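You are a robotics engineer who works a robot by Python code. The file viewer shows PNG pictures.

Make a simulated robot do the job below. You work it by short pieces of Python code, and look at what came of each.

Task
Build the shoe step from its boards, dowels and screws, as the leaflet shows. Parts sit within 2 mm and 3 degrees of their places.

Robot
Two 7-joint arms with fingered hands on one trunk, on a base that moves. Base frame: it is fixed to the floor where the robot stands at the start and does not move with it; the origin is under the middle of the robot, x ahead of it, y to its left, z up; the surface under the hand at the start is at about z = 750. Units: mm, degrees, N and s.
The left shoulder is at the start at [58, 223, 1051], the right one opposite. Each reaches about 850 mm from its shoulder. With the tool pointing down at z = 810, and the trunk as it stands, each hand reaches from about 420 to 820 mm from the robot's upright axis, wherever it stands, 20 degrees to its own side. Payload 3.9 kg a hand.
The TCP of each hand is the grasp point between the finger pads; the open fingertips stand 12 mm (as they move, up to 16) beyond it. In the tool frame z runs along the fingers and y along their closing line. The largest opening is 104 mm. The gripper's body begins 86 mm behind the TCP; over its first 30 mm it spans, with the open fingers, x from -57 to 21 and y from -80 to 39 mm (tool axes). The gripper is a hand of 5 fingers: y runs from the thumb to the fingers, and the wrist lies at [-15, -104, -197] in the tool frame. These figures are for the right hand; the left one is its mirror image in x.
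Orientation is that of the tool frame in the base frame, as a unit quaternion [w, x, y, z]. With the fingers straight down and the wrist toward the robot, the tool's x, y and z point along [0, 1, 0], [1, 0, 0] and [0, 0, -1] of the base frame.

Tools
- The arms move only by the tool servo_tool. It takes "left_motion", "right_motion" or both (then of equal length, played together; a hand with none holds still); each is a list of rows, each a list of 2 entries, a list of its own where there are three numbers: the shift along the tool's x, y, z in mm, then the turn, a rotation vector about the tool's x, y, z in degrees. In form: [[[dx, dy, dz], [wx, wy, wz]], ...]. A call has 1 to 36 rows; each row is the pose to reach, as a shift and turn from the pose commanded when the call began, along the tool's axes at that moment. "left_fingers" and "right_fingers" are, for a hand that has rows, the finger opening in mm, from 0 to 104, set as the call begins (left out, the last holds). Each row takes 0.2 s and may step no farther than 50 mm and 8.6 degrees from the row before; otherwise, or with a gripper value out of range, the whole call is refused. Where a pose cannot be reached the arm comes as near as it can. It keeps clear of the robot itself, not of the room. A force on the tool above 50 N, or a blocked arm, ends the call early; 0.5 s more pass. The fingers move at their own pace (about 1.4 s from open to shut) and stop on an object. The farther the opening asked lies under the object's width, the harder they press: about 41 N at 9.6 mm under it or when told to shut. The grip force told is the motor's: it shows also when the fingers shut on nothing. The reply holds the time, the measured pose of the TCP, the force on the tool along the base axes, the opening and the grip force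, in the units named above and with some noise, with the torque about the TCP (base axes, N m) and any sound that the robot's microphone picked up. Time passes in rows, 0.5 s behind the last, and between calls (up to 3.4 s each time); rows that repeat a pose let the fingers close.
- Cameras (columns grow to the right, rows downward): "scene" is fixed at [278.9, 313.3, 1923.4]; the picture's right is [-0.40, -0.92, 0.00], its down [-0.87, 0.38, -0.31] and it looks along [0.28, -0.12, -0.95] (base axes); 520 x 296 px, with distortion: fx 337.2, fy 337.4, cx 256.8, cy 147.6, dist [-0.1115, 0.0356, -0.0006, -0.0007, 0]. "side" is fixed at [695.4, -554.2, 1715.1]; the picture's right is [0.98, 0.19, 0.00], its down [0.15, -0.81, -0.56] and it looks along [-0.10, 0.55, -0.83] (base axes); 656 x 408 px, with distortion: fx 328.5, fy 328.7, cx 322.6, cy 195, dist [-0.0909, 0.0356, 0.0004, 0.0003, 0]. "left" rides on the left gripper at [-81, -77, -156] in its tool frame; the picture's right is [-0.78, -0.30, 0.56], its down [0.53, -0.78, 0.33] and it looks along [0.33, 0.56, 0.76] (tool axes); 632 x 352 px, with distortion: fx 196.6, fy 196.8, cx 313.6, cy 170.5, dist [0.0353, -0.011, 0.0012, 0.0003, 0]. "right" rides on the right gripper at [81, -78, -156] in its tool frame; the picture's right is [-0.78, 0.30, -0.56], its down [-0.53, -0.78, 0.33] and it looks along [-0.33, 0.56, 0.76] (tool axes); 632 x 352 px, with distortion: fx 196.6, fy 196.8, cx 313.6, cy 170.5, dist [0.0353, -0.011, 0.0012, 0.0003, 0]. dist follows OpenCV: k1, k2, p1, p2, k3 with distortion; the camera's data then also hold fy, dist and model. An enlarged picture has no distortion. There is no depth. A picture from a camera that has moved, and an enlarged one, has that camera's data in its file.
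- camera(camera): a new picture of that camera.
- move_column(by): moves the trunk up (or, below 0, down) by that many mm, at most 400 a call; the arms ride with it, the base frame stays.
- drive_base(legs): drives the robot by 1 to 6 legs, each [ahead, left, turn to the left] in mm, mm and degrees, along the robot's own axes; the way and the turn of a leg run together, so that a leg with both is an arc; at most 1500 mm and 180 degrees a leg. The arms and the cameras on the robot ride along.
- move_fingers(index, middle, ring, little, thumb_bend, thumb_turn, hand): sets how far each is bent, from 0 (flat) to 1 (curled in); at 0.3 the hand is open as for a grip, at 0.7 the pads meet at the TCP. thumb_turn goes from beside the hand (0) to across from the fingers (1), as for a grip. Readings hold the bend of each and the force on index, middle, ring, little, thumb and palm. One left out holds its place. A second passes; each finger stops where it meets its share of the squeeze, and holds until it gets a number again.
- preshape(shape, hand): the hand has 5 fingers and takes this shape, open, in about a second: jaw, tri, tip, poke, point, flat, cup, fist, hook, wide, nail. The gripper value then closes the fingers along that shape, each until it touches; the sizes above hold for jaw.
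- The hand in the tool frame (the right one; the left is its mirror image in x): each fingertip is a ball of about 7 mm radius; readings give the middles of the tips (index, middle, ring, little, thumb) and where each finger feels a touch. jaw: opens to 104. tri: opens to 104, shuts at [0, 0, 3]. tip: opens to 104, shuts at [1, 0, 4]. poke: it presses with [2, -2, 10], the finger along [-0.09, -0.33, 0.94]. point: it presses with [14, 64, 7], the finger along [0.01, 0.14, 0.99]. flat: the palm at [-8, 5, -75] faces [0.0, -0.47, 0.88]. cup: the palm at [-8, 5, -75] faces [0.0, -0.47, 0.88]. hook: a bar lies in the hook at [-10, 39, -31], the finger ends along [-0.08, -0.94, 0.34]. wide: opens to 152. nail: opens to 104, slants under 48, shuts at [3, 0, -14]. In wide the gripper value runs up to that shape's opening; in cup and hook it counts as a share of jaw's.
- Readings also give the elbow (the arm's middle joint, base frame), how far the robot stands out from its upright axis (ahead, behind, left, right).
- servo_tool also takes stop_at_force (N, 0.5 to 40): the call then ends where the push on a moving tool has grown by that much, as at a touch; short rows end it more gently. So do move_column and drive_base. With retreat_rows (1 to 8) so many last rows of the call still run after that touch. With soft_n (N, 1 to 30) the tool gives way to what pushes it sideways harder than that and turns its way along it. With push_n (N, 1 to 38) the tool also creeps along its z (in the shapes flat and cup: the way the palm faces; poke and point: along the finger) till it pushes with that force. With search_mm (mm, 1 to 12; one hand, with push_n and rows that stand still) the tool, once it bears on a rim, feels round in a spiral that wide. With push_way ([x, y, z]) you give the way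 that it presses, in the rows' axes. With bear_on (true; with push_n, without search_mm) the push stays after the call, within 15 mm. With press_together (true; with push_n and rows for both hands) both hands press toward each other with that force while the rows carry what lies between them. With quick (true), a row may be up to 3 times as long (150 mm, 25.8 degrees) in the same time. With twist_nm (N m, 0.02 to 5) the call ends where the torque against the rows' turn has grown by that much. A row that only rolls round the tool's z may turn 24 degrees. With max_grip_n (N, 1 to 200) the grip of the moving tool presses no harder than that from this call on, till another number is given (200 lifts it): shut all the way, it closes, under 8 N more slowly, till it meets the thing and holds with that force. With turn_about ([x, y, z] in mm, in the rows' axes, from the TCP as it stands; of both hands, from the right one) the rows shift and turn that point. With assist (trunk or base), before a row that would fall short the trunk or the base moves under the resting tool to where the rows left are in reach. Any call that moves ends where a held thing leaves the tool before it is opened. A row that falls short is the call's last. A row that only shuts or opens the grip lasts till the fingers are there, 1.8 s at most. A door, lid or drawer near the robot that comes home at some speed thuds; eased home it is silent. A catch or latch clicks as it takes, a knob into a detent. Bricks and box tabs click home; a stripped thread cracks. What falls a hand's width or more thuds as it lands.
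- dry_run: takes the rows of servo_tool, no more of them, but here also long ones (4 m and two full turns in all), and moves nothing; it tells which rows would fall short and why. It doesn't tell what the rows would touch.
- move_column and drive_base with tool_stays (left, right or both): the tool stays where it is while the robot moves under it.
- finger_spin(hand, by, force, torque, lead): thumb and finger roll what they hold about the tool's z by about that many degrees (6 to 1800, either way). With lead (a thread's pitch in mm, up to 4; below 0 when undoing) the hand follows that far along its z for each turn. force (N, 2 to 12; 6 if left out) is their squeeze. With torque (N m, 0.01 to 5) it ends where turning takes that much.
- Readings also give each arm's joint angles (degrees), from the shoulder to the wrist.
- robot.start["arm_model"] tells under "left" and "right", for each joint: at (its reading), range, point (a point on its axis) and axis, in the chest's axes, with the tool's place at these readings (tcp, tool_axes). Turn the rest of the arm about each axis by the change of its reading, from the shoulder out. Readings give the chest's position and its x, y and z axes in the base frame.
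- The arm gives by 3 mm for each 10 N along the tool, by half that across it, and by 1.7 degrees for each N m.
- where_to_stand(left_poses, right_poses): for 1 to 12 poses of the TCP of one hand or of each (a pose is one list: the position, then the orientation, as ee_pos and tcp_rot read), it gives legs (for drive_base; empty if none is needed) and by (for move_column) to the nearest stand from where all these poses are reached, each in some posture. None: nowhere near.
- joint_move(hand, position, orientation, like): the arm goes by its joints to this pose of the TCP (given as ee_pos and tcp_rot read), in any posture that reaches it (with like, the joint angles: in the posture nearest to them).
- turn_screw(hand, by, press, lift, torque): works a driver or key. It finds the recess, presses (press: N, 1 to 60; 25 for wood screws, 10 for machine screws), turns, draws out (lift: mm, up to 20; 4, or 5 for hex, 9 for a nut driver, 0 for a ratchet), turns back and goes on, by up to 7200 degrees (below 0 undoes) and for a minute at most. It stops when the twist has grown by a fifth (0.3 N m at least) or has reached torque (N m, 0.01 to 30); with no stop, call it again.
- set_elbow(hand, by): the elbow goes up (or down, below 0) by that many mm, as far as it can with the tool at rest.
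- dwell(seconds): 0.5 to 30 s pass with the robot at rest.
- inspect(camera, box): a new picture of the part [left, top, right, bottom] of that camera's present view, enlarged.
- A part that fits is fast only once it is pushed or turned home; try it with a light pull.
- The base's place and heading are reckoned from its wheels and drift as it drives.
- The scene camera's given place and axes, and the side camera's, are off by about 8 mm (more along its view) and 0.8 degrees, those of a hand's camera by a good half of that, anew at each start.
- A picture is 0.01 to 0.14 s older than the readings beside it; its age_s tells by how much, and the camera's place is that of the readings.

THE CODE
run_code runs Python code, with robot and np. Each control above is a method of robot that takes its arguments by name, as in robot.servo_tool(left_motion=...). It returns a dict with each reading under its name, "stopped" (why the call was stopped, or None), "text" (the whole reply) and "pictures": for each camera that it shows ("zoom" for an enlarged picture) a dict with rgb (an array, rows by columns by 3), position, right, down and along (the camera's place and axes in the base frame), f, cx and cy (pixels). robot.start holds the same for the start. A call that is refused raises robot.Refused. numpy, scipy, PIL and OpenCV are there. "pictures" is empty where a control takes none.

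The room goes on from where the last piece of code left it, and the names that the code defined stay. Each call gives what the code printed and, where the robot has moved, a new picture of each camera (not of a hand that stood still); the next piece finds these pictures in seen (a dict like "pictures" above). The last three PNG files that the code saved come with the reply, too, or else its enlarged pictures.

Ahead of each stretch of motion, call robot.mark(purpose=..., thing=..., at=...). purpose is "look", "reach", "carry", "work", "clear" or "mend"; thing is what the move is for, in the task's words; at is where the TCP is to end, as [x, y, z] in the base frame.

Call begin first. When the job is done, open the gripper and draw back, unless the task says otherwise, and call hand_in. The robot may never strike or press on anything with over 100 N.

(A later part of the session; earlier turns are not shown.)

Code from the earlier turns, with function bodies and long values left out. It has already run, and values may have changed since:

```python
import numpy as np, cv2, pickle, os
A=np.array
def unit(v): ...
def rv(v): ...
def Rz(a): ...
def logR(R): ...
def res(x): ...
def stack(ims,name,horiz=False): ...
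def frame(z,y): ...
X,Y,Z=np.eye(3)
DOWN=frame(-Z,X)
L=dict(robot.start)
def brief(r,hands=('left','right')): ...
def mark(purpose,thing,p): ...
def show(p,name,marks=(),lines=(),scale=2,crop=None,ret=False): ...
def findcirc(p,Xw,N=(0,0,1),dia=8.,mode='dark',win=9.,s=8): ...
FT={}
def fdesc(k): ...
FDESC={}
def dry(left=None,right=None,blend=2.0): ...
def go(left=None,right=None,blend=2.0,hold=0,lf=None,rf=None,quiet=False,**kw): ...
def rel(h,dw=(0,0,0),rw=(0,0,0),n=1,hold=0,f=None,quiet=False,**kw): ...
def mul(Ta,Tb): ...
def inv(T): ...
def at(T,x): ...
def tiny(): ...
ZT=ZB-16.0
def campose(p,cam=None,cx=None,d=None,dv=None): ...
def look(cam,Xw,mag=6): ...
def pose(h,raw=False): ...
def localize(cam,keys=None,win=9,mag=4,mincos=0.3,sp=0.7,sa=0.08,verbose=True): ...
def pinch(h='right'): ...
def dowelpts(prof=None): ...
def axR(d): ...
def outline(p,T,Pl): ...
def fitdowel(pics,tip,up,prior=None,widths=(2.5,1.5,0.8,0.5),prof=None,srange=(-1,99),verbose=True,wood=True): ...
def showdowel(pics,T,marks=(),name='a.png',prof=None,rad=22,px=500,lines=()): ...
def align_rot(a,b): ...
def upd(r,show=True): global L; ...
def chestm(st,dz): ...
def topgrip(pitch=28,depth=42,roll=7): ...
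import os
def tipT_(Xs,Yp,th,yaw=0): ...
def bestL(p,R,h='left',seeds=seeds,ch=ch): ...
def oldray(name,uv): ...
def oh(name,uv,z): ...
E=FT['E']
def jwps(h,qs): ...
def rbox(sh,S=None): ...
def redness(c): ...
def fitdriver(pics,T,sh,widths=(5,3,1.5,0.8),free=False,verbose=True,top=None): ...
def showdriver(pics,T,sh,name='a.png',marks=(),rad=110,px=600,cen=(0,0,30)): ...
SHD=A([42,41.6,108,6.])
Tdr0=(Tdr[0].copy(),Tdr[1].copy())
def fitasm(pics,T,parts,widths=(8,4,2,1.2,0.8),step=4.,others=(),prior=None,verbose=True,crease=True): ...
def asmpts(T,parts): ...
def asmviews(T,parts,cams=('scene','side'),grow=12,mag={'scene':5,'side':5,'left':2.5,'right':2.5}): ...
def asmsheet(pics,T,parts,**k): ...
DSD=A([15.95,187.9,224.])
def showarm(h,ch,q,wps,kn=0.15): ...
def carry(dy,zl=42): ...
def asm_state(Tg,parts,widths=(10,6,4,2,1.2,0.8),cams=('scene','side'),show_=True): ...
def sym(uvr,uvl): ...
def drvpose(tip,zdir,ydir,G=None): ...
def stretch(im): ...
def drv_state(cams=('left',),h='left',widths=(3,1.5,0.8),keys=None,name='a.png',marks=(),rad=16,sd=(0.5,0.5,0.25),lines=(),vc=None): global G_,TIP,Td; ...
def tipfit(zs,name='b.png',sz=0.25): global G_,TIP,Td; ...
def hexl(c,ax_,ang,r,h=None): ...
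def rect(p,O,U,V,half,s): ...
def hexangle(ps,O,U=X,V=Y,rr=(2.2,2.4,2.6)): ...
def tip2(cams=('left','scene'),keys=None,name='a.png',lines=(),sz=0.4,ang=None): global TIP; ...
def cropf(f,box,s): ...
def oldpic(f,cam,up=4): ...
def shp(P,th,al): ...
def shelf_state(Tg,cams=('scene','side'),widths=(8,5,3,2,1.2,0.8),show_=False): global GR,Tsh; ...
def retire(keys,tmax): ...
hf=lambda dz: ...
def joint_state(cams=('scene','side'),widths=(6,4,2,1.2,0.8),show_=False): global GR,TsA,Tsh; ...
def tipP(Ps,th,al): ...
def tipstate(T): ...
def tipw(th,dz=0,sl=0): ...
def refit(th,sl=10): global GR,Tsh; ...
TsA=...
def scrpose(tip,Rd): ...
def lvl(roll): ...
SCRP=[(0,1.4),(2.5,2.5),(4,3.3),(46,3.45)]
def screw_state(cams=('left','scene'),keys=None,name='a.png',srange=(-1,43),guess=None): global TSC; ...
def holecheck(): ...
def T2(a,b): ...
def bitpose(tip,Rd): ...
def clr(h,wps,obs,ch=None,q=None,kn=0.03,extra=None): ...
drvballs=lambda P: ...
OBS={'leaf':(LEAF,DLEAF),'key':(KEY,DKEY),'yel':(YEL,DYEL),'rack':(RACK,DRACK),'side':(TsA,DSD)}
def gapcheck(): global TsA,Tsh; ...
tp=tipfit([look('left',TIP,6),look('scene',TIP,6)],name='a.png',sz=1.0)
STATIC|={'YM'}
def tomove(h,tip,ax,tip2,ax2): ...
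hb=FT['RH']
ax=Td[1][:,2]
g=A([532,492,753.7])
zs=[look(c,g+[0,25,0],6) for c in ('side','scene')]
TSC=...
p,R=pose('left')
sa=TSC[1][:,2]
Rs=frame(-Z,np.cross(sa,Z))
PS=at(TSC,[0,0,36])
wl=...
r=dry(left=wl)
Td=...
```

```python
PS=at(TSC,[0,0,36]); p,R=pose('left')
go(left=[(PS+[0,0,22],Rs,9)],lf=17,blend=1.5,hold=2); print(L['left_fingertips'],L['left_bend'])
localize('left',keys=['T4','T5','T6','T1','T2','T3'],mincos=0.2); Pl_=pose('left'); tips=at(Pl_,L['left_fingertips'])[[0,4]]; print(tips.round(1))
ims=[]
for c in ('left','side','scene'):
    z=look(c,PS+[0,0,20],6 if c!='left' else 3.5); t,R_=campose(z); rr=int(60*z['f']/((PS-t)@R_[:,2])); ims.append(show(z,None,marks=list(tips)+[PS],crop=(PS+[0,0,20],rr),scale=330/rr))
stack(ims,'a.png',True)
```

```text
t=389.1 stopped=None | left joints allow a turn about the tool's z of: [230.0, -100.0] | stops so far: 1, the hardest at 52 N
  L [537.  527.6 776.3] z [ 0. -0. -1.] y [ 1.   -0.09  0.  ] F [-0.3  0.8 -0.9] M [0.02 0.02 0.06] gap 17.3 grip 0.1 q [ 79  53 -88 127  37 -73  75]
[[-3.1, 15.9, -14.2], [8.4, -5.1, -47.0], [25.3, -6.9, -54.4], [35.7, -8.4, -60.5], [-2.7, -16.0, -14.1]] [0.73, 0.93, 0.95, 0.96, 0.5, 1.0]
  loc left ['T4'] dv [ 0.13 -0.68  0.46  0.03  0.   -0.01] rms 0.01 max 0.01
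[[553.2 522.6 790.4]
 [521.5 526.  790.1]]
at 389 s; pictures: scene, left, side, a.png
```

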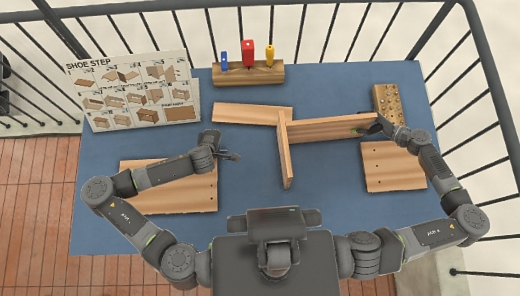

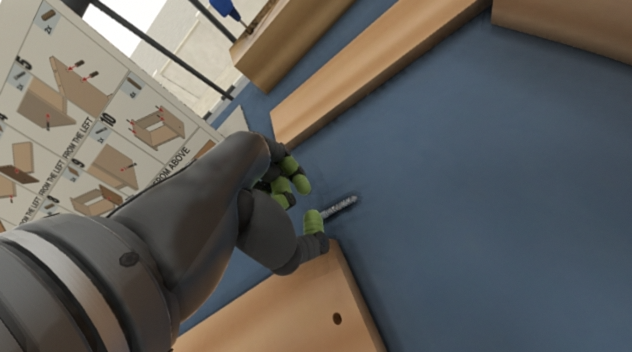

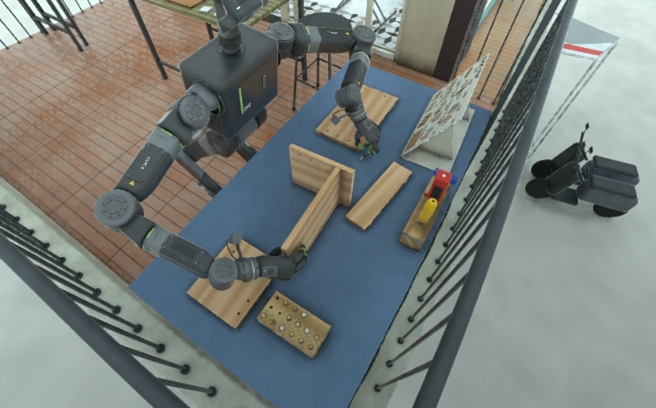

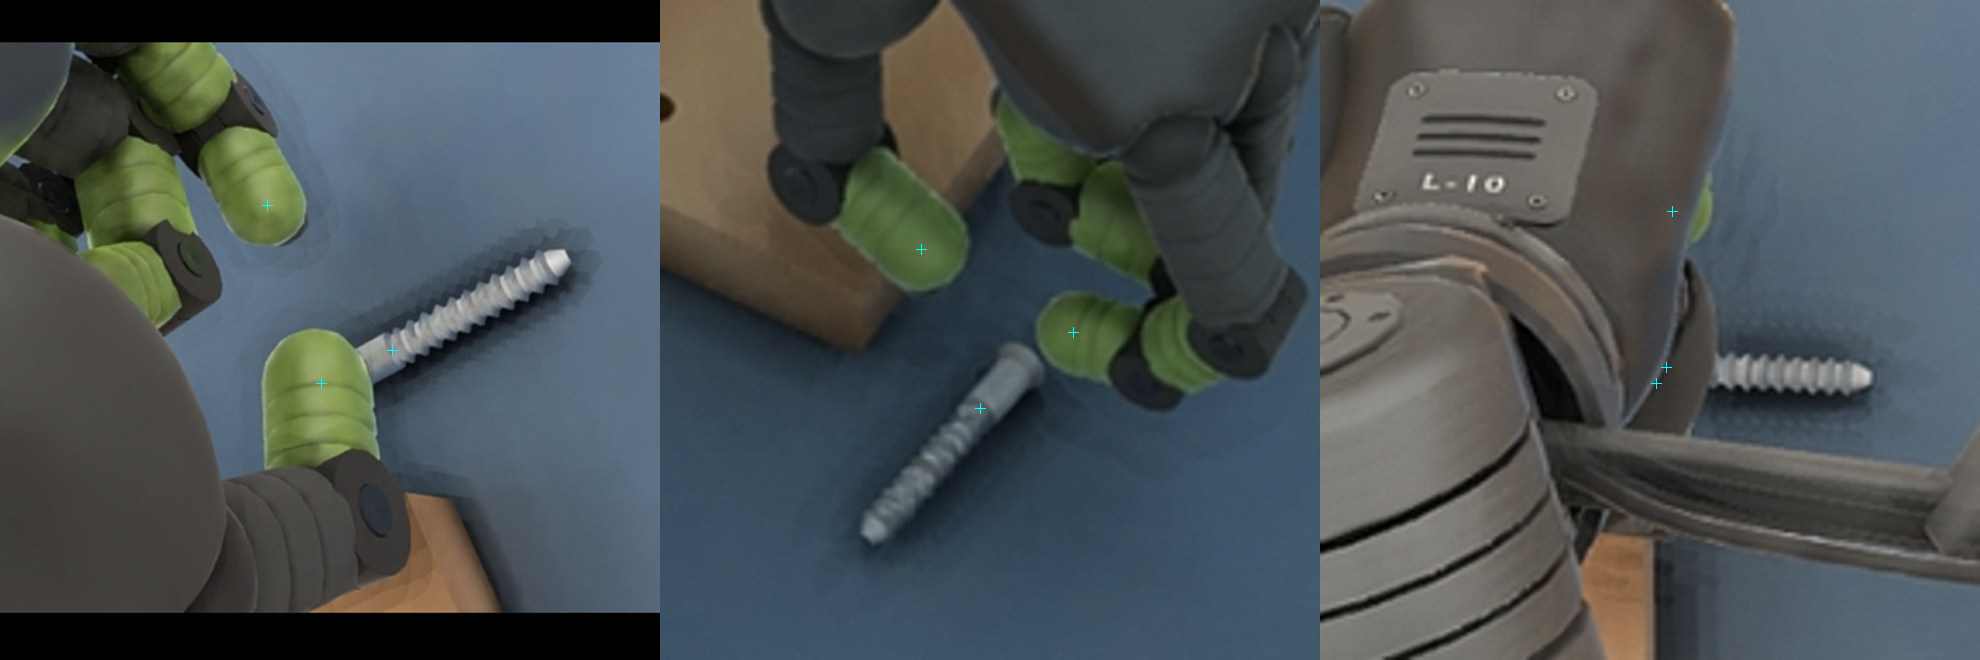

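```python
sh_=unit([sa[0],sa[1],0]); ys=np.cross(sh_,Z); Rp=frame(-Z*np.cos(np.radians(13))-sh_*np.sin(np.radians(13)),ys); print(Rp.round(2))
NP=A(L['left_fingertips'])[[0,4]].mean(0); PS=at(TSC,[0,0,26.5]); tgt=A([PS[0],PS[1],ZT+7+4])
go(left=[(tgt+[0,0,12]-Rp@NP,Rp,8,5),(tgt-Rp@NP,Rp,5,5)],blend=1,hold=1)
localize('left',keys=['T4','T5','T6','T1','T2','T3'],mincos=0.2); tips=at(pose('left'),L['left_fingertips'])[[0,4]]; print(tips.round(1),'mid-target',(tips.mean(0)-tgt).round(1),L['left_finger forces'])
def tipviews(c0,cams=('left','side'),rad=45,marks=(),lines=(),name='a.png',h='left'):
    ims=[]; tips=at(pose(h),L[h+'_fingertips'])[[0,4]]
    for c in cams:
        z=look(c,c0,6 if c!=h else 4); t,R_=campose(z); rr=int(rad*z['f']/((c0-t)@R_[:,2])); ims.append(show(z,None,marks=list(tips)+list(marks),lines=list(lines),crop=(c0,rr),scale=300/rr))
    stack(ims,name,True)
tipviews(PS,marks=[PS])
```

```text
[[ 0.1   1.   -0.02]
 [ 0.97 -0.1  -0.22]
 [-0.22 -0.   -0.97]]
t=391.0 stopped=None | left joints allow a turn about the tool's z of: [30.0, -110.0] | stops so far: 1, the hardest at 52 N
  L [533.8 517.  747.6] z [-0.03 -0.22 -0.97] y [ 0.99 -0.1  -0.01] F [ 0.2 -2.3  1.7] M [0.09 0.05 0.1 ] gap 17.3 grip 0.0 q [ 73  58 -88 124  36 -56  78]
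  loc left ['T4'] dv [-0.59 -0.77  0.55  0.03 -0.02  0.01] rms 0.00 max 0.01
[[550.9 515.8 762.2]
 [519.2 519.2 762.1]] mid-target [-0.1 -1.2  1.6] [0.1, 0.1, 0.0, 0.0, 2.7, 0.1]
at 391 s; pictures: scene, left, side, a.png
```

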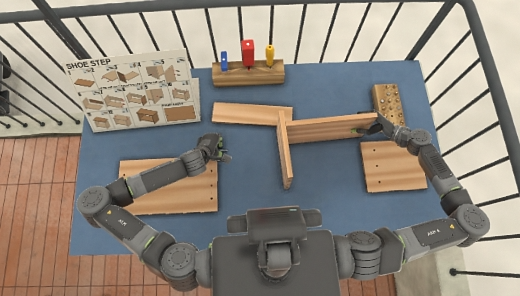

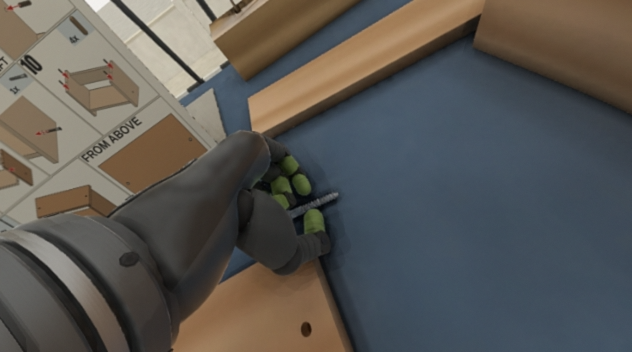

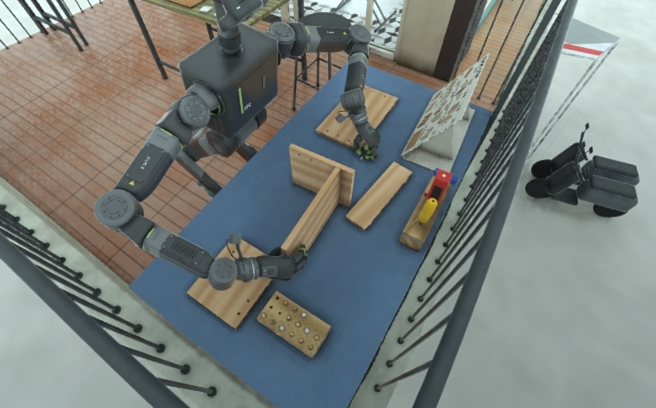

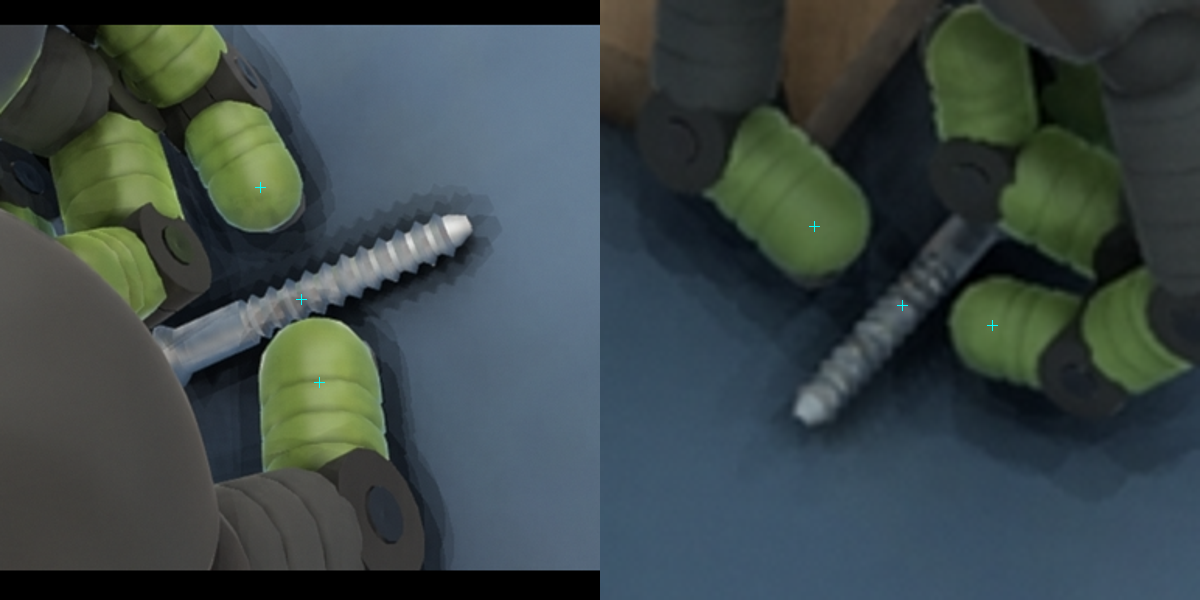

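```python
p,R=pose('left'); mid=tips.mean(0); Q=Rz(9)
go(left=[(mid+[0,0,-1.5]+Q@(p-mid),Q@R,4,5)],blend=1,hold=1); print(L['left_finger forces'])
if L['left_finger forces'][4]<1.0:
    p,R=pose('left'); way=[float(v) for v in R.T@(-Z)]
    rel('left',n=1,hold=6,push_n=3,push_way=way); print(at(pose('left'),L['left_fingertips'])[[0,4]].round(1),L['left_finger forces'])
tipviews(PS,marks=[PS])
```

```text
t=392.1 stopped=None | left joints allow a turn about the tool's z of: [40.0, -100.0] | stops so far: 1, the hardest at 52 N
  L [534.6 517.6 744.5] z [ 0.01 -0.22 -0.97] y [ 1.    0.06 -0.  ] F [-0.6  0.3  0.1] M [ 0.   -0.03 -0.02] gap 17.7 grip 0.1 q [ 70  56 -86 125  30 -64  88]
[0.0, 0.1, 0.0, 0.0, 0.0, 0.0]
t=393.9 stopped=None | left joints allow a turn about the tool's z of: [40.0, -100.0] | stops so far: 1, the hardest at 52 N
  L [535.7 517.6 743. ] z [ 0.01 -0.22 -0.97] y [ 1.    0.06 -0.  ] F [-0.5  0.7  3.5] M [ 0.02  0.08 -0.02] gap 17.2 grip 0.1 q [ 70  56 -86 125  30 -64  88]
[[551.6 518.7 757.5]
 [519.1 517.6 757.8]] [1.3, 0.1, 0.0, 0.0, 2.4, 0.0]
at 394 s; pictures: scene, left, side, a.png
```

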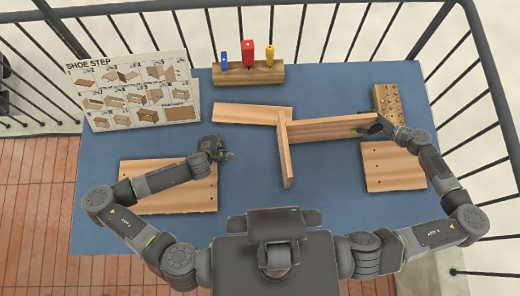

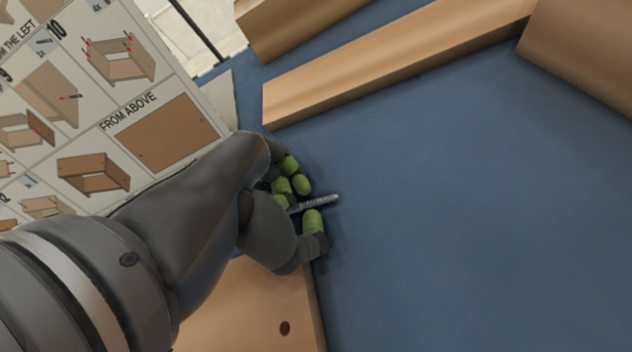

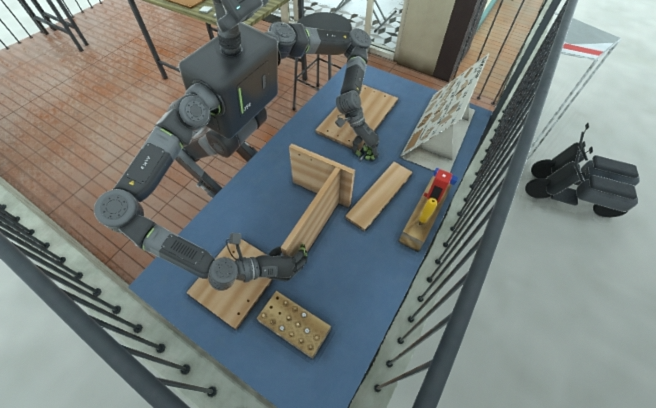

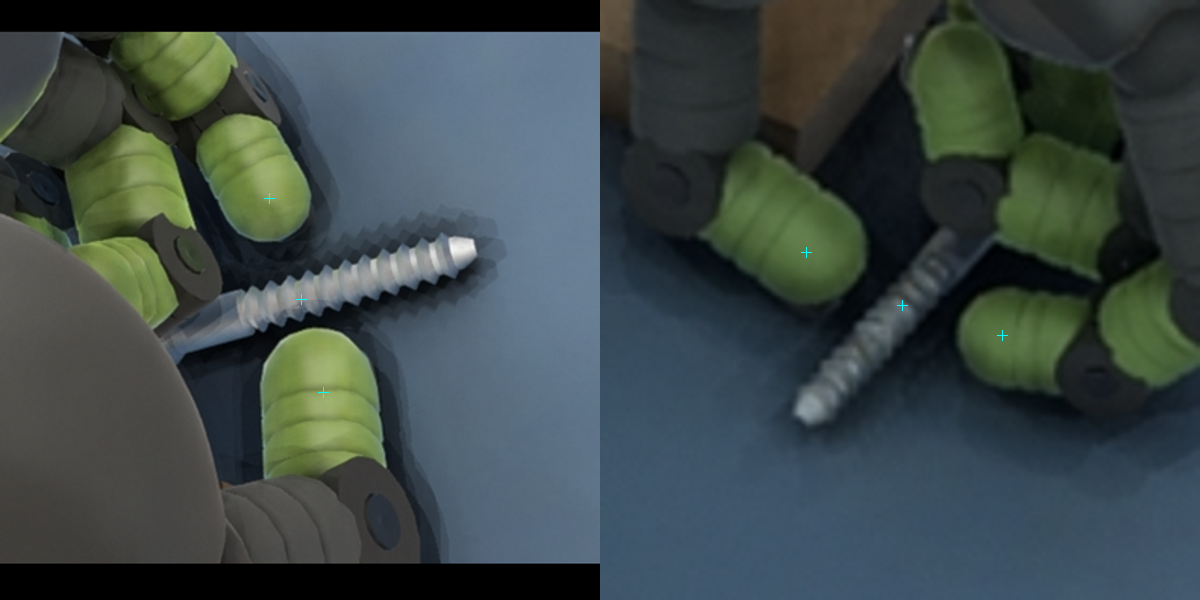

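```python
rel('left',n=1,hold=6,f=0,max_grip_n=5,push_n=3,push_way=way); pinch('left')
tipviews(PS,marks=[PS],name='b.png')
if L['left_grasp_force']>2 and L['left_finger_gap']>1.5:
    rel('left',[0,0,18],n=3,hold=1); pinch('left'); tipviews(PS+[0,0,15],marks=[PS])
```

```text
t=395.9 stopped=None | left joints allow a turn about the tool's z of: [40.0, -100.0] | stops so far: 1, the hardest at 52 N
  L [535.7 517.5 742.7] z [ 0.01 -0.22 -0.97] y [ 1.    0.06 -0.  ] F [ 0.8 -0.4  3.4] M [ 0.03  0.06 -0.02] gap 2.0 grip 5.3 q [ 70  56 -86 125  30 -64  88]
  tips [[-3.7, 6.1, -14.2], [-3.2, -11.1, -16.9]] touch [[-2.6, 0.5, -12.5], [-2.8, -5.0, -11.0]] axis [[-1.8, -3.4], [-2.5, -1.0]] F 4.2 5.2
t=397.0 stopped=None | left joints allow a turn about the tool's z of: [40.0, -100.0] | stops so far: 1, the hardest at 52 N
  L [535.1 518.3 758.7] z [ 0.01 -0.22 -0.97] y [ 1.    0.06 -0.  ] F [-0.8  1.1 -0.5] M [ 0.04 -0.02  0.02] gap 2.5 grip 3.1 q [ 71  56 -85 126  32 -66  87]
  tips [[-3.7, 6.1, -14.2], [-3.2, -11.1, -16.9]] touch [[-3.2, 0.8, -11.5], [-3.4, -5.0, -12.7]] axis [[-2.8, -3.2], [-3.5, -1.0]] F 1.7 1.6
at 397 s; pictures: scene, left, side, b.png, a.png
```

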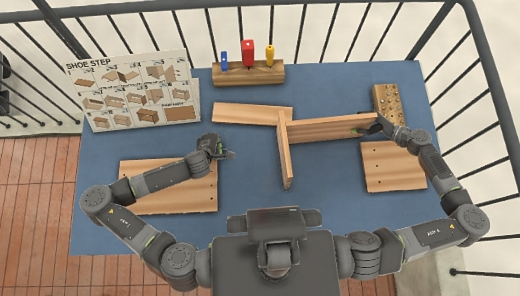

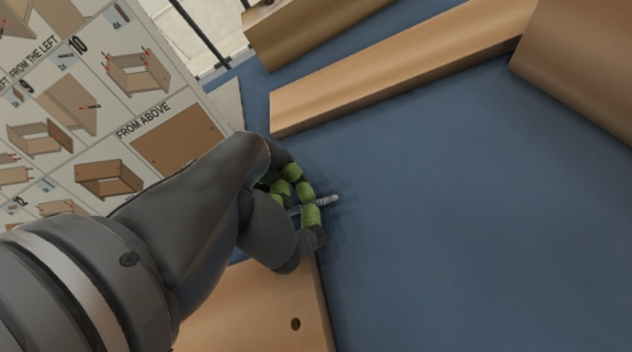

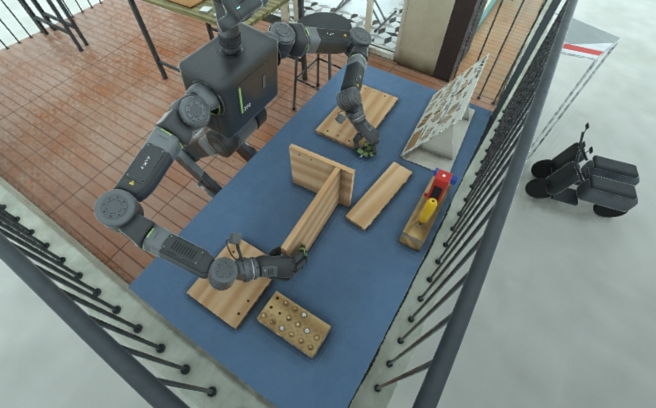

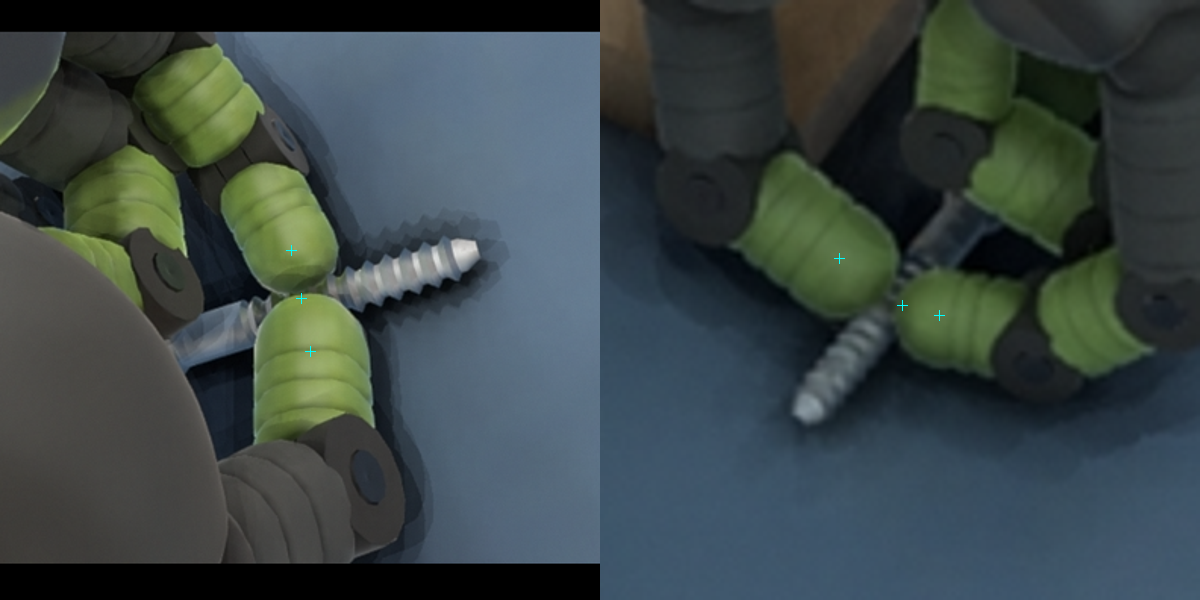

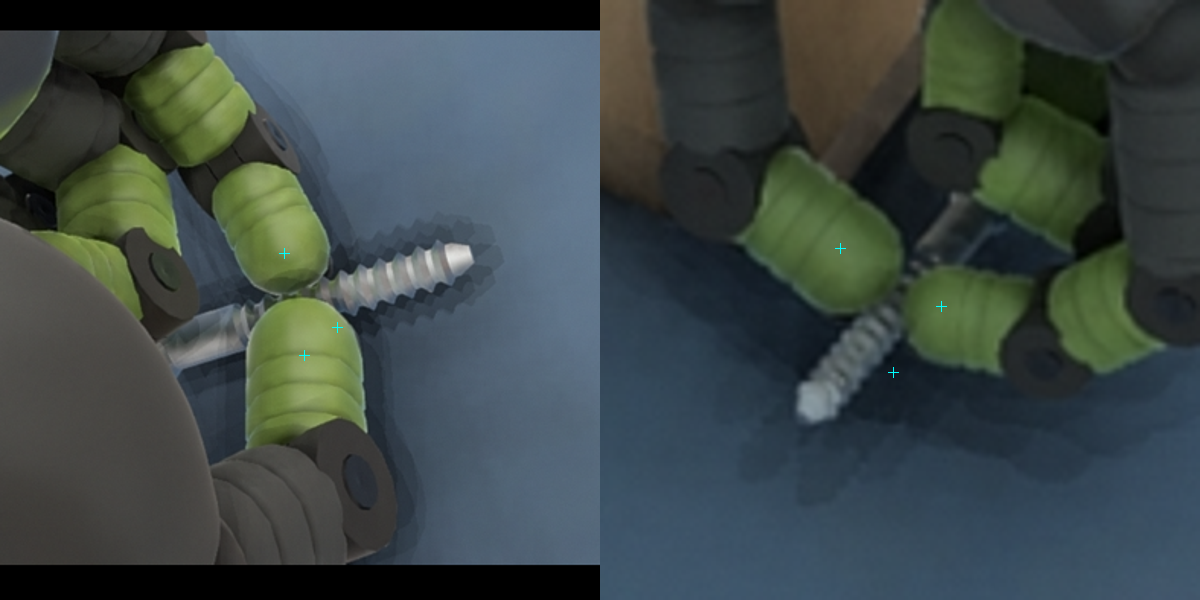

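```python
def scr_fit(Tg,cams=('left','side'),srange=(-1,43),widths=(3,1.8,1.0,0.6),name='a.png',lines=(),h='left',prior=None):
    zs=[look(c,at(Tg,[0,0,20]),6 if c!=h else 5) for c in cams]
    T=fitdowel(zs,Tg[0],Tg[1][:,2],prof=SCRP,srange=srange,wood=False,widths=widths,prior=prior); showdowel(zs,T,prof=SCRP,rad=42,name=name,lines=lines); return T
gapcheck(); HS=at(TsA,[7.98,0,-64.1]); AXS=-TsA[1][:,0]
for k in ('T4','T5','T6'):
    f=findcirc(look('side',FT[k],6),FT[k],dia=fdesc(k)[1],win=9); print(k,None if f is None else (f[1]-FT[k]).round(2))
localize('left',keys=['T4','T5','T6','K','YM'],mincos=0.2)
Pl_=pose('left'); pc_=at(Pl_,[-3.3,-2.1,-10.2])
TSC=scr_fit((TSC[0]+[0,0,16],TSC[1]),srange=(-1,17),prior=lambda t:np.cross(t[1][:,2],pc_-t[0])/0.8); GS=mul(inv(Pl_),TSC); print('screw in tool',GS[0].round(1),GS[1][:,2].round(3),HS,AXS)
```

```text
gap 0.96 [ 0.02 -0.03  0.24] side moved [-0.01 -0.02 -0.04] [-0.01 -0.   -0.02]
T4 [-0.04  0.12  0.  ]
T5 [-0.02 -0.13  0.  ]
T6 [-0.06  0.17  0.  ]
  loc left ['T4'] dv [ 0.43 -0.57  0.46  0.03  0.01 -0.01] rms 0.01 max 0.01
dowel tip [532.44 491.96 769.27] up [0.07 1.   0.01] sd [0.05 0.07 0.11 0.31 0.7 ] [('left', 60, 30), ('side', 54, 45)]
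screw in tool [-27.2  -4.8  -4.9] [ 0.96  0.13 -0.23] [551.36 303.41 844.29] [ 0.05 -1.    0.01]
at 397 s; pictures: a.png
```

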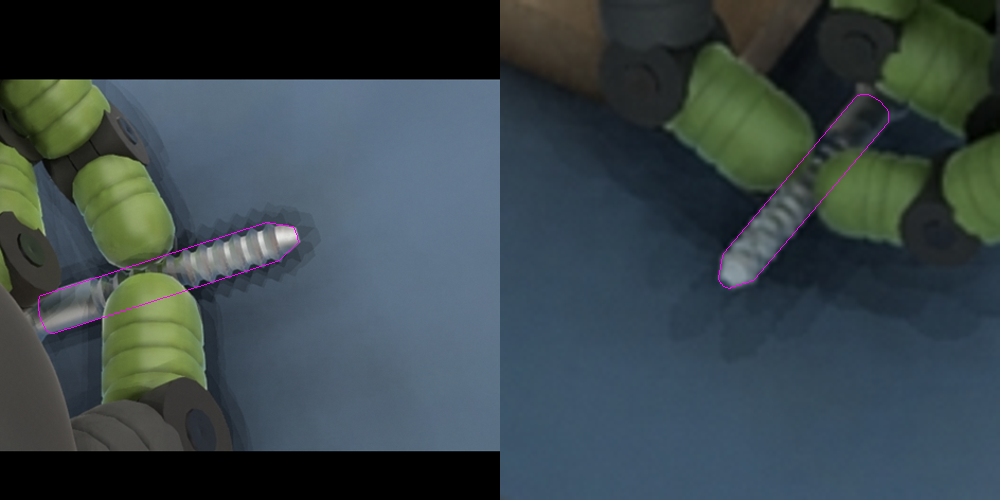

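```python
AXS=unit([AXS[0],AXS[1],0]); p,R=pose('left'); Q=rv(0.65*logR(align_rot(TSC[1][:,2],-AXS))); print(logR(Q))
wl=[]
for t_,g,v in (([540,440,772],.5,16),([545,385,815],1,18),(HS-AXS*35,1,16),(HS-AXS*6+[0,0,0.5],1,10)):
    Qg=rv(g*logR(Q)); wl.append((A(t_,float)+Qg@(p-TSC[0]),Qg@R,v,3))
OBS['side']=(TsA,DSD); clr('left',wl,{'side':OBS['side']}); r=dry(left=wl)
ax_=axR(AXS); th=np.linspace(0,2*np.pi,25); hring=lambda r_:HS+r_*(np.cos(th)[:,None]*ax_[:,0]+np.sin(th)[:,None]*ax_[:,1])
if 'every row' in r['text']:
    mark('carry','screw',wl[-1][0]+AXS*20); go(left=wl,blend=2.5,hold=1); pinch('left')
    FT['HS']=HS.copy(); FDESC['HS']=('dark',10.4,tuple(-AXS)); localize('left',keys=['HS','K','YM'],mincos=0.1,sp=1.0)
    Pl_=pose('left'); pc_=at(mul(Pl_,GS),[0,0,24]); Tg=mul(Pl_,GS)
    TSC=scr_fit(Tg,cams=('left','scene'),srange=(-1,17),lines=[hring(3.75),hring(5.2)],prior=lambda t:np.concatenate([(at(t,[0,0,24])-pc_)/0.5,(t[1][:,2]-Tg[1][:,2])/0.05])); e=HS-TSC[0]; print('along %.1f'%(e@AXS),'across',(e-AXS*(e@AXS)).round(2))
```

```text
[-0.48 -0.02  4.45]
  err 0.0 marg 18 {'side': 11} rail 379 end [ 80  20 -81 114  37 -93 100]
rows 16 every row is in reach
left fingertips at the last pose, as now bent (base frame): [[642.0, 111.0, 849.0], [638.0, 135.0, 885.0], [640.0, 152.0, 889.0], [641.0, 164.0, 891.0], [626.0, 117.0, 850.0]]
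t=400.8 stopped=None | left joints allow a turn about the tool's z of: [250.0, -80.0] | stops so far: 1, the hardest at 52 N
  L [553.1 335.4 833.7] z [ 0.03 -0.23 -0.97] y [ 0.99  0.14 -0.  ] F [ 0.5  0.7 -0.7] M [-0.02 -0.01  0.  ] gap 2.5 grip 3.3 q [ 81  20 -81 115  38 -93 100]
  tips [[-3.7, 6.1, -14.2], [-3.2, -11.1, -16.9]] touch [[-3.3, 0.2, -12.3], [-3.1, -5.0, -13.0]] axis [[-3.0, -3.8], [-3.0, -1.0]] F 1.6 1.7
  loc left ['K'] dv [ 0.36  0.31  0.39 -0.02  0.02 -0.  ] rms 0.00 max 0.00
dowel tip [550.72 308.65 843.73] up [-0.03  1.    0.02] sd [0.41 0.09 1.11 0.46 2.57] [('scene', 63, 41)]
along 5.3 across [0.36 0.02 0.56]
at 401 s; pictures: scene, left, side, a.png
```

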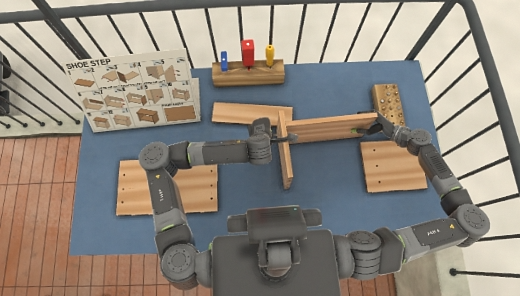

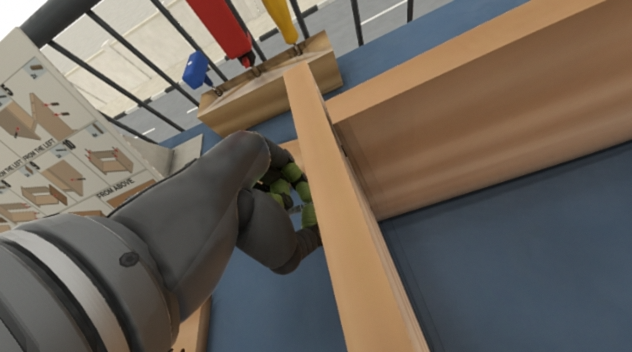

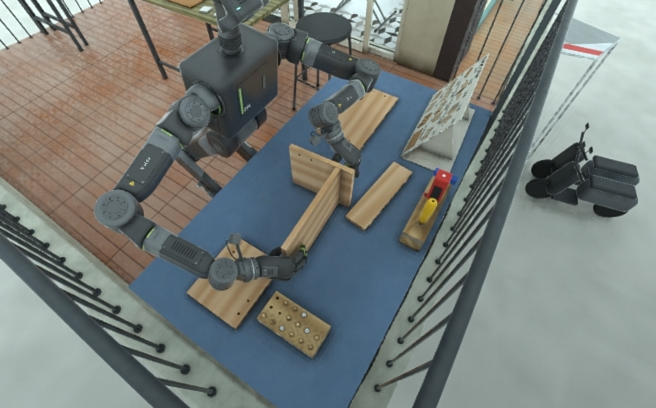

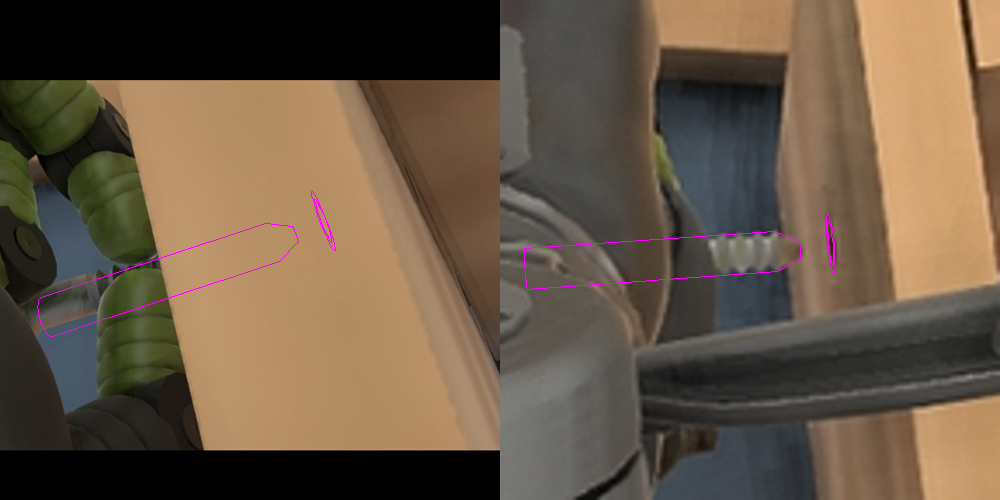

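```python
p,R=pose('left')
rows=[[[float(v) for v in R.T@(AXS*d+[0.3,0,0.6])],[0,0,0]] for d in np.arange(2.5,24.1,2.15)]
upd(robot.servo_tool(left_motion=rows,stop_at_force=2.0)); pinch('left'); print(L['left_finger forces'])
localize('left',keys=['K','YM'],mincos=0.1,sp=1.0); Tg=mul(pose('left'),GS); e=Tg[0]-HS; print('depth %.1f'%(e@AXS),(e-AXS*(e@AXS)).round(2))
ims=[]; Pl=dowelpts(SCRP)
for c in ('left','scene'):
    z=look(c,at(Tg,[0,0,25]),6); t,R_=campose(z); rr=int(42*z['f']/((HS-t)@R_[:,2])); idx,_=outline(z,Tg,Pl); ims.append(show(z,None,lines=[at(Tg,Pl[list(idx)+[idx[0]]]),hring(5.2)],crop=(at(Tg,[0,0,25]),rr),scale=300/rr))
stack(ims,'a.png',True)
```

```text
t=402.8 stopped=stopped in row 8 (left hand): the force on the tool changed by as much as was asked; the commanded pose now lies on the row's line, as far along as the tool got | left joints allow a turn about the tool's z of: [250.0, -80.0] | stops so far: 1, the hardest at 52 N | stopped in row 8 (left hand): the force on the tool changed by as much as was asked; the commanded pose now lies on the row's line, as far along as the tool got
  L [552.6 323.3 834. ] z [ 0.03 -0.23 -0.97] y [ 0.99  0.14 -0.01] F [-0.7 -0.6 -0.1] M [-0.02 -0.01  0.02] gap 2.7 grip 3.0 q [ 81  18 -81 113  38 -93 100]
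  R [565.9  42.9 846. ] z [-0.03  0.86 -0.51] y [0.98 0.11 0.14] F [ 0.6  1.5 -4.9] M [-0.01 -0.09  0.  ] gap 6.6 grip 40.7 q [ 44  81 -56  92 165 -40 -34]
  tips [[-3.7, 6.1, -14.2], [-1.9, -11.4, -15.8]] touch [[-2.2, 1.4, -10.2], [-3.3, -5.2, -11.7]] axis [[-1.0, -2.4], [-4.2, -1.3]] F 2.0 2.0
[2.0, 0.1, 0.0, 0.1, 2.0, 0.0]
  loc left ['K'] dv [ 0.45 -0.66 -0.03  0.02  0.02  0.02] rms 0.01 max 0.01
depth 6.6 [0.16 0.01 0.94]
at 403 s; pictures: scene, left, side, a.png
```

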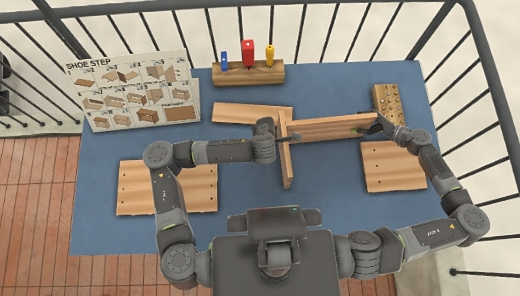

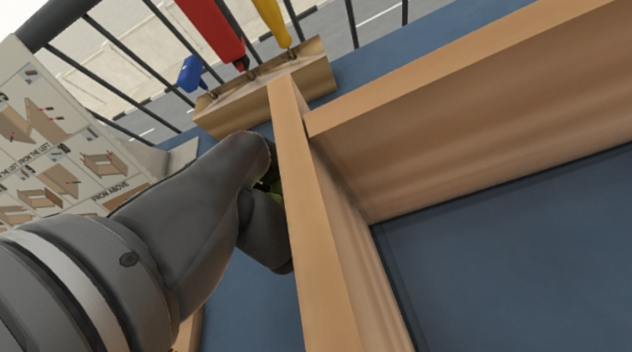

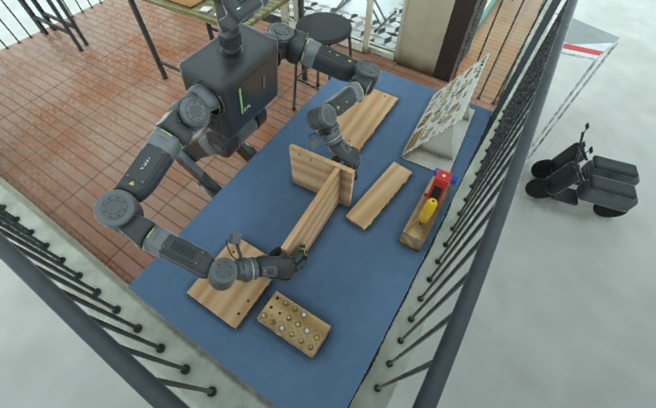

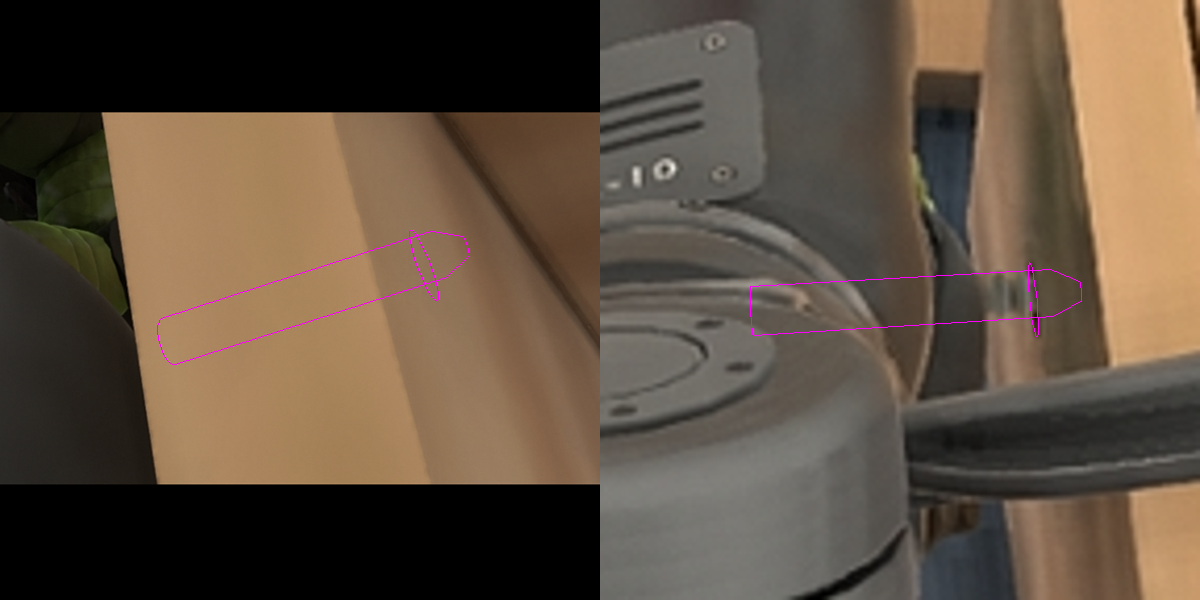

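```python
p,R=pose('left')
rows=[[[float(v) for v in R.T@(AXS*d+[-0.1,0,-1.0])],[0,0,0]] for d in (0.5,2,4,6,8,10,11.5)]
upd(robot.servo_tool(left_motion=rows,stop_at_force=3.5)); pinch('left'); print(L['left_finger forces'])
def scrlook():
    localize('left',keys=['K','YM'],mincos=0.1,sp=1.0); Tg=mul(pose('left'),GS); e=Tg[0]-HS; print('depth %.1f'%(e@AXS),(e-AXS*(e@AXS)).round(2))
    ims=[]; Pl=dowelpts(SCRP)
    for c in ('left','scene'):
        z=look(c,at(Tg,[0,0,25]),6); t,R_=campose(z); rr=int(42*z['f']/((HS-t)@R_[:,2])); idx,_=outline(z,Tg,Pl); ims.append(show(z,None,lines=[at(Tg,Pl[list(idx)+[idx[0]]]),hring(5.2)],crop=(at(Tg,[0,0,25]),rr),scale=300/rr))
    stack(ims,'a.png',True)
scrlook()
```

```text
t=405.3 stopped=None | left joints allow a turn about the tool's z of: [240.0, -80.0] | stops so far: 1, the hardest at 52 N
  L [553.  312.5 835.3] z [ 0.03 -0.23 -0.97] y [ 0.99  0.14 -0.01] F [ 0.9 -0.6 -0.1] M [ 0.01  0.   -0.04] gap 2.7 grip 2.9 q [ 81  16 -81 112  37 -94 101]
  R [565.7  42.4 845.9] z [-0.03  0.86 -0.5 ] y [0.98 0.11 0.14] F [ 0.1  0.4 -3.7] M [-0.05 -0.09  0.05] gap 6.6 grip 41.1 q [ 44  81 -56  92 165 -40 -34]
  tips [[-3.7, 6.1, -14.2], [-1.9, -11.4, -15.8]] touch [[-2.5, 1.7, -10.9], [-3.4, -5.3, -11.7]] axis [[-1.4, -2.2], [-4.4, -1.4]] F 2.1 1.8
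[2.1, 0.1, 0.0, 0.0, 1.8, 0.0]
  loc left ['K'] dv [ 0.83  0.4   0.77 -0.03  0.05  0.  ] rms 0.00 max 0.01
depth 17.2 [-0.74 -0.04  0.89]
at 405 s; pictures: scene, left, side, a.png
```

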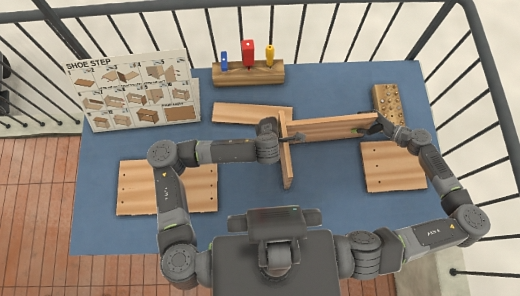

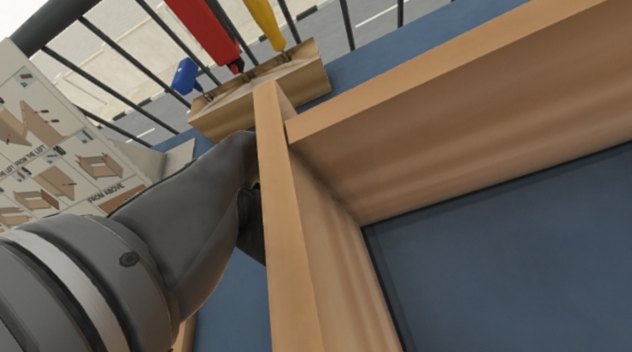

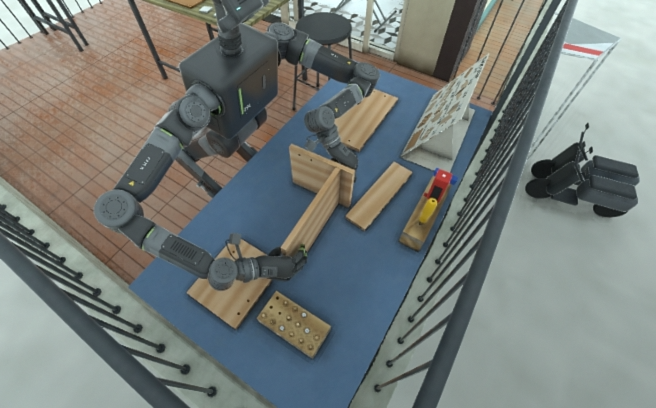

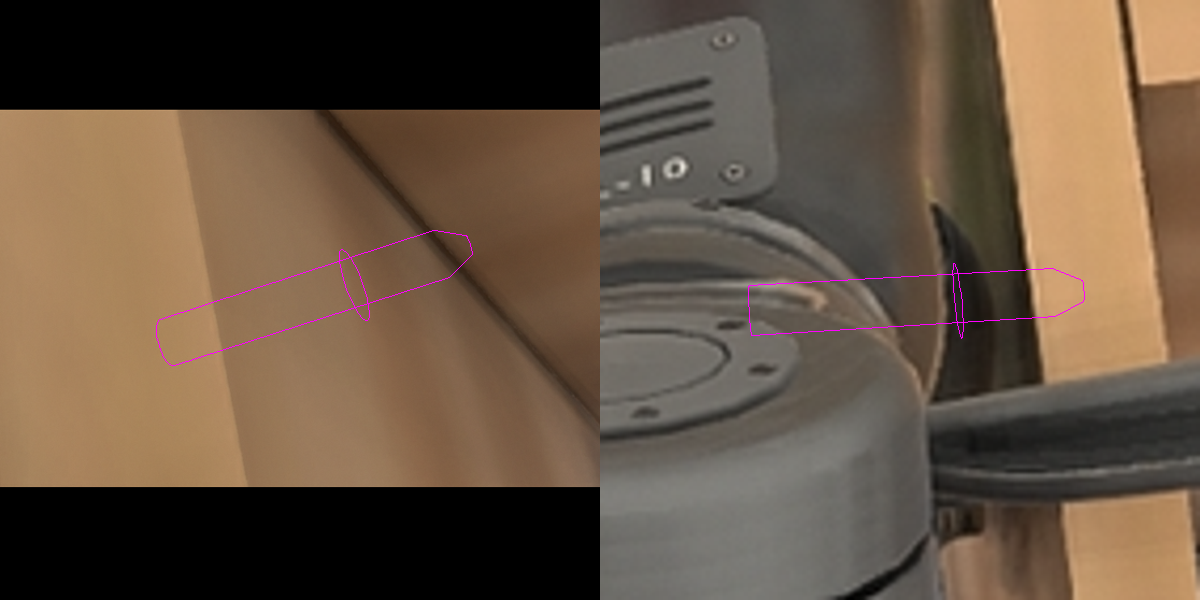

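```python
import inspect as _insp, os, time
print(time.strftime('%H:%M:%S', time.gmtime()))
print(os.listdir('/workdir/runs/start0')[:80])
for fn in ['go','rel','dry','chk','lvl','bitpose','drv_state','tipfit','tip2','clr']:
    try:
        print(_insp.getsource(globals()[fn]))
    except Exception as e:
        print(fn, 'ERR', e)
brief()
```

```text
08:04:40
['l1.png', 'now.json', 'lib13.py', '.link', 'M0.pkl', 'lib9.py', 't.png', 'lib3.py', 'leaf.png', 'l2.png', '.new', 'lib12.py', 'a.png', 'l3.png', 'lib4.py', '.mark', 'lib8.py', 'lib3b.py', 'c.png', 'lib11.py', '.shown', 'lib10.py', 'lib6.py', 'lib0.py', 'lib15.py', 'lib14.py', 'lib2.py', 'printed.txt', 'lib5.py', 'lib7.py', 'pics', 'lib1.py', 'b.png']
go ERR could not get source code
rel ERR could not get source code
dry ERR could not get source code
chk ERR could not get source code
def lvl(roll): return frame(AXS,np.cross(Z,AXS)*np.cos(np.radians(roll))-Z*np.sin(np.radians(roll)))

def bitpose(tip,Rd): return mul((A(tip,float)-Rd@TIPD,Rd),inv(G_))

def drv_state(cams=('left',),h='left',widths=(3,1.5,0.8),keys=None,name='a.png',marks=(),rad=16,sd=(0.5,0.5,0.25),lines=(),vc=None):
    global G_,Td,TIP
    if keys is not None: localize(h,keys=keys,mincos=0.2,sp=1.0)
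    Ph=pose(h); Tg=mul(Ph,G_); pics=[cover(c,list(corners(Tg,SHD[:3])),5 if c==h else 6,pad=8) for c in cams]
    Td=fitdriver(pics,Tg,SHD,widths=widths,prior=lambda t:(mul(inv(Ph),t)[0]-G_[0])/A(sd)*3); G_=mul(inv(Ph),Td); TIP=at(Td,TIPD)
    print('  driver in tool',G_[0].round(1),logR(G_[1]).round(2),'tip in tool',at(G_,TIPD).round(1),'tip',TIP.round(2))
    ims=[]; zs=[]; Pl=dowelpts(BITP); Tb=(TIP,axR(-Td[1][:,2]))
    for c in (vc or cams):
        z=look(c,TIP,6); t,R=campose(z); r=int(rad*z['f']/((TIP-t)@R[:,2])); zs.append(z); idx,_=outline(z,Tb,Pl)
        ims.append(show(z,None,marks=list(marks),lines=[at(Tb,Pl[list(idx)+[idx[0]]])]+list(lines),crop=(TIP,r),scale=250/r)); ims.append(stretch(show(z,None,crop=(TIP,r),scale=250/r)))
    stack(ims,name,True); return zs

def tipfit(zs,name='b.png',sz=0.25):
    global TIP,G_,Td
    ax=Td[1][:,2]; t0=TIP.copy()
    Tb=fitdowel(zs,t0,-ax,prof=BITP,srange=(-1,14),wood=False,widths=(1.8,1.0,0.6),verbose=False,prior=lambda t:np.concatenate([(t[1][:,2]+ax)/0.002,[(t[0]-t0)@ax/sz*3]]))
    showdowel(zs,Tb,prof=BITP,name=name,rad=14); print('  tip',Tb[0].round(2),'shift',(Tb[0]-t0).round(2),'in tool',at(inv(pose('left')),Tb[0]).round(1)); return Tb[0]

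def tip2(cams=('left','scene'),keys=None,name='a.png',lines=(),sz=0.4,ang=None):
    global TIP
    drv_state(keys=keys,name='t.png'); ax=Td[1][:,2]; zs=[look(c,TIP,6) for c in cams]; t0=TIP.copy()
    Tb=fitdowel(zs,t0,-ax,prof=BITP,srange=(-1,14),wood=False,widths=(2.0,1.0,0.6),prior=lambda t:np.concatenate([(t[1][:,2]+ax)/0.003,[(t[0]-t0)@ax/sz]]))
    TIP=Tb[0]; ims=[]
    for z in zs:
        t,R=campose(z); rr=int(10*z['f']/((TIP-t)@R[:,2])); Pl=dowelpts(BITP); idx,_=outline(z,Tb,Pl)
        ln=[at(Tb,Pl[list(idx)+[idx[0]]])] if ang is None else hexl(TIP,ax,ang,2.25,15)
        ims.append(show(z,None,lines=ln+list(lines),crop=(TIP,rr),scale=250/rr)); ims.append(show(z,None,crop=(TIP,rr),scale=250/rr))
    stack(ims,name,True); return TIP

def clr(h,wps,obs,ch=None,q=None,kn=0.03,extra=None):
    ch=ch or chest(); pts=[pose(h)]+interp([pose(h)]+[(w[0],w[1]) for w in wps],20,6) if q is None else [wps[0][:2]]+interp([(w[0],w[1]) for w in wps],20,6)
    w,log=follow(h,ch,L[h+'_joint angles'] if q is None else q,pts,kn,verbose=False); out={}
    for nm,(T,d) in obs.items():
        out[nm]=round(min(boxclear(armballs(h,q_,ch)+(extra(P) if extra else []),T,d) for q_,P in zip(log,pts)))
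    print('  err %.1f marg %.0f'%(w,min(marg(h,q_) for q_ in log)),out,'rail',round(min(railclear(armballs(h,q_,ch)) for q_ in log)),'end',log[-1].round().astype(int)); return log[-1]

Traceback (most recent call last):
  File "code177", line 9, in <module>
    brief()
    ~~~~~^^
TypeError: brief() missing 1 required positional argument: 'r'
at 405 s; pictures: none, as the robot has not moved
```

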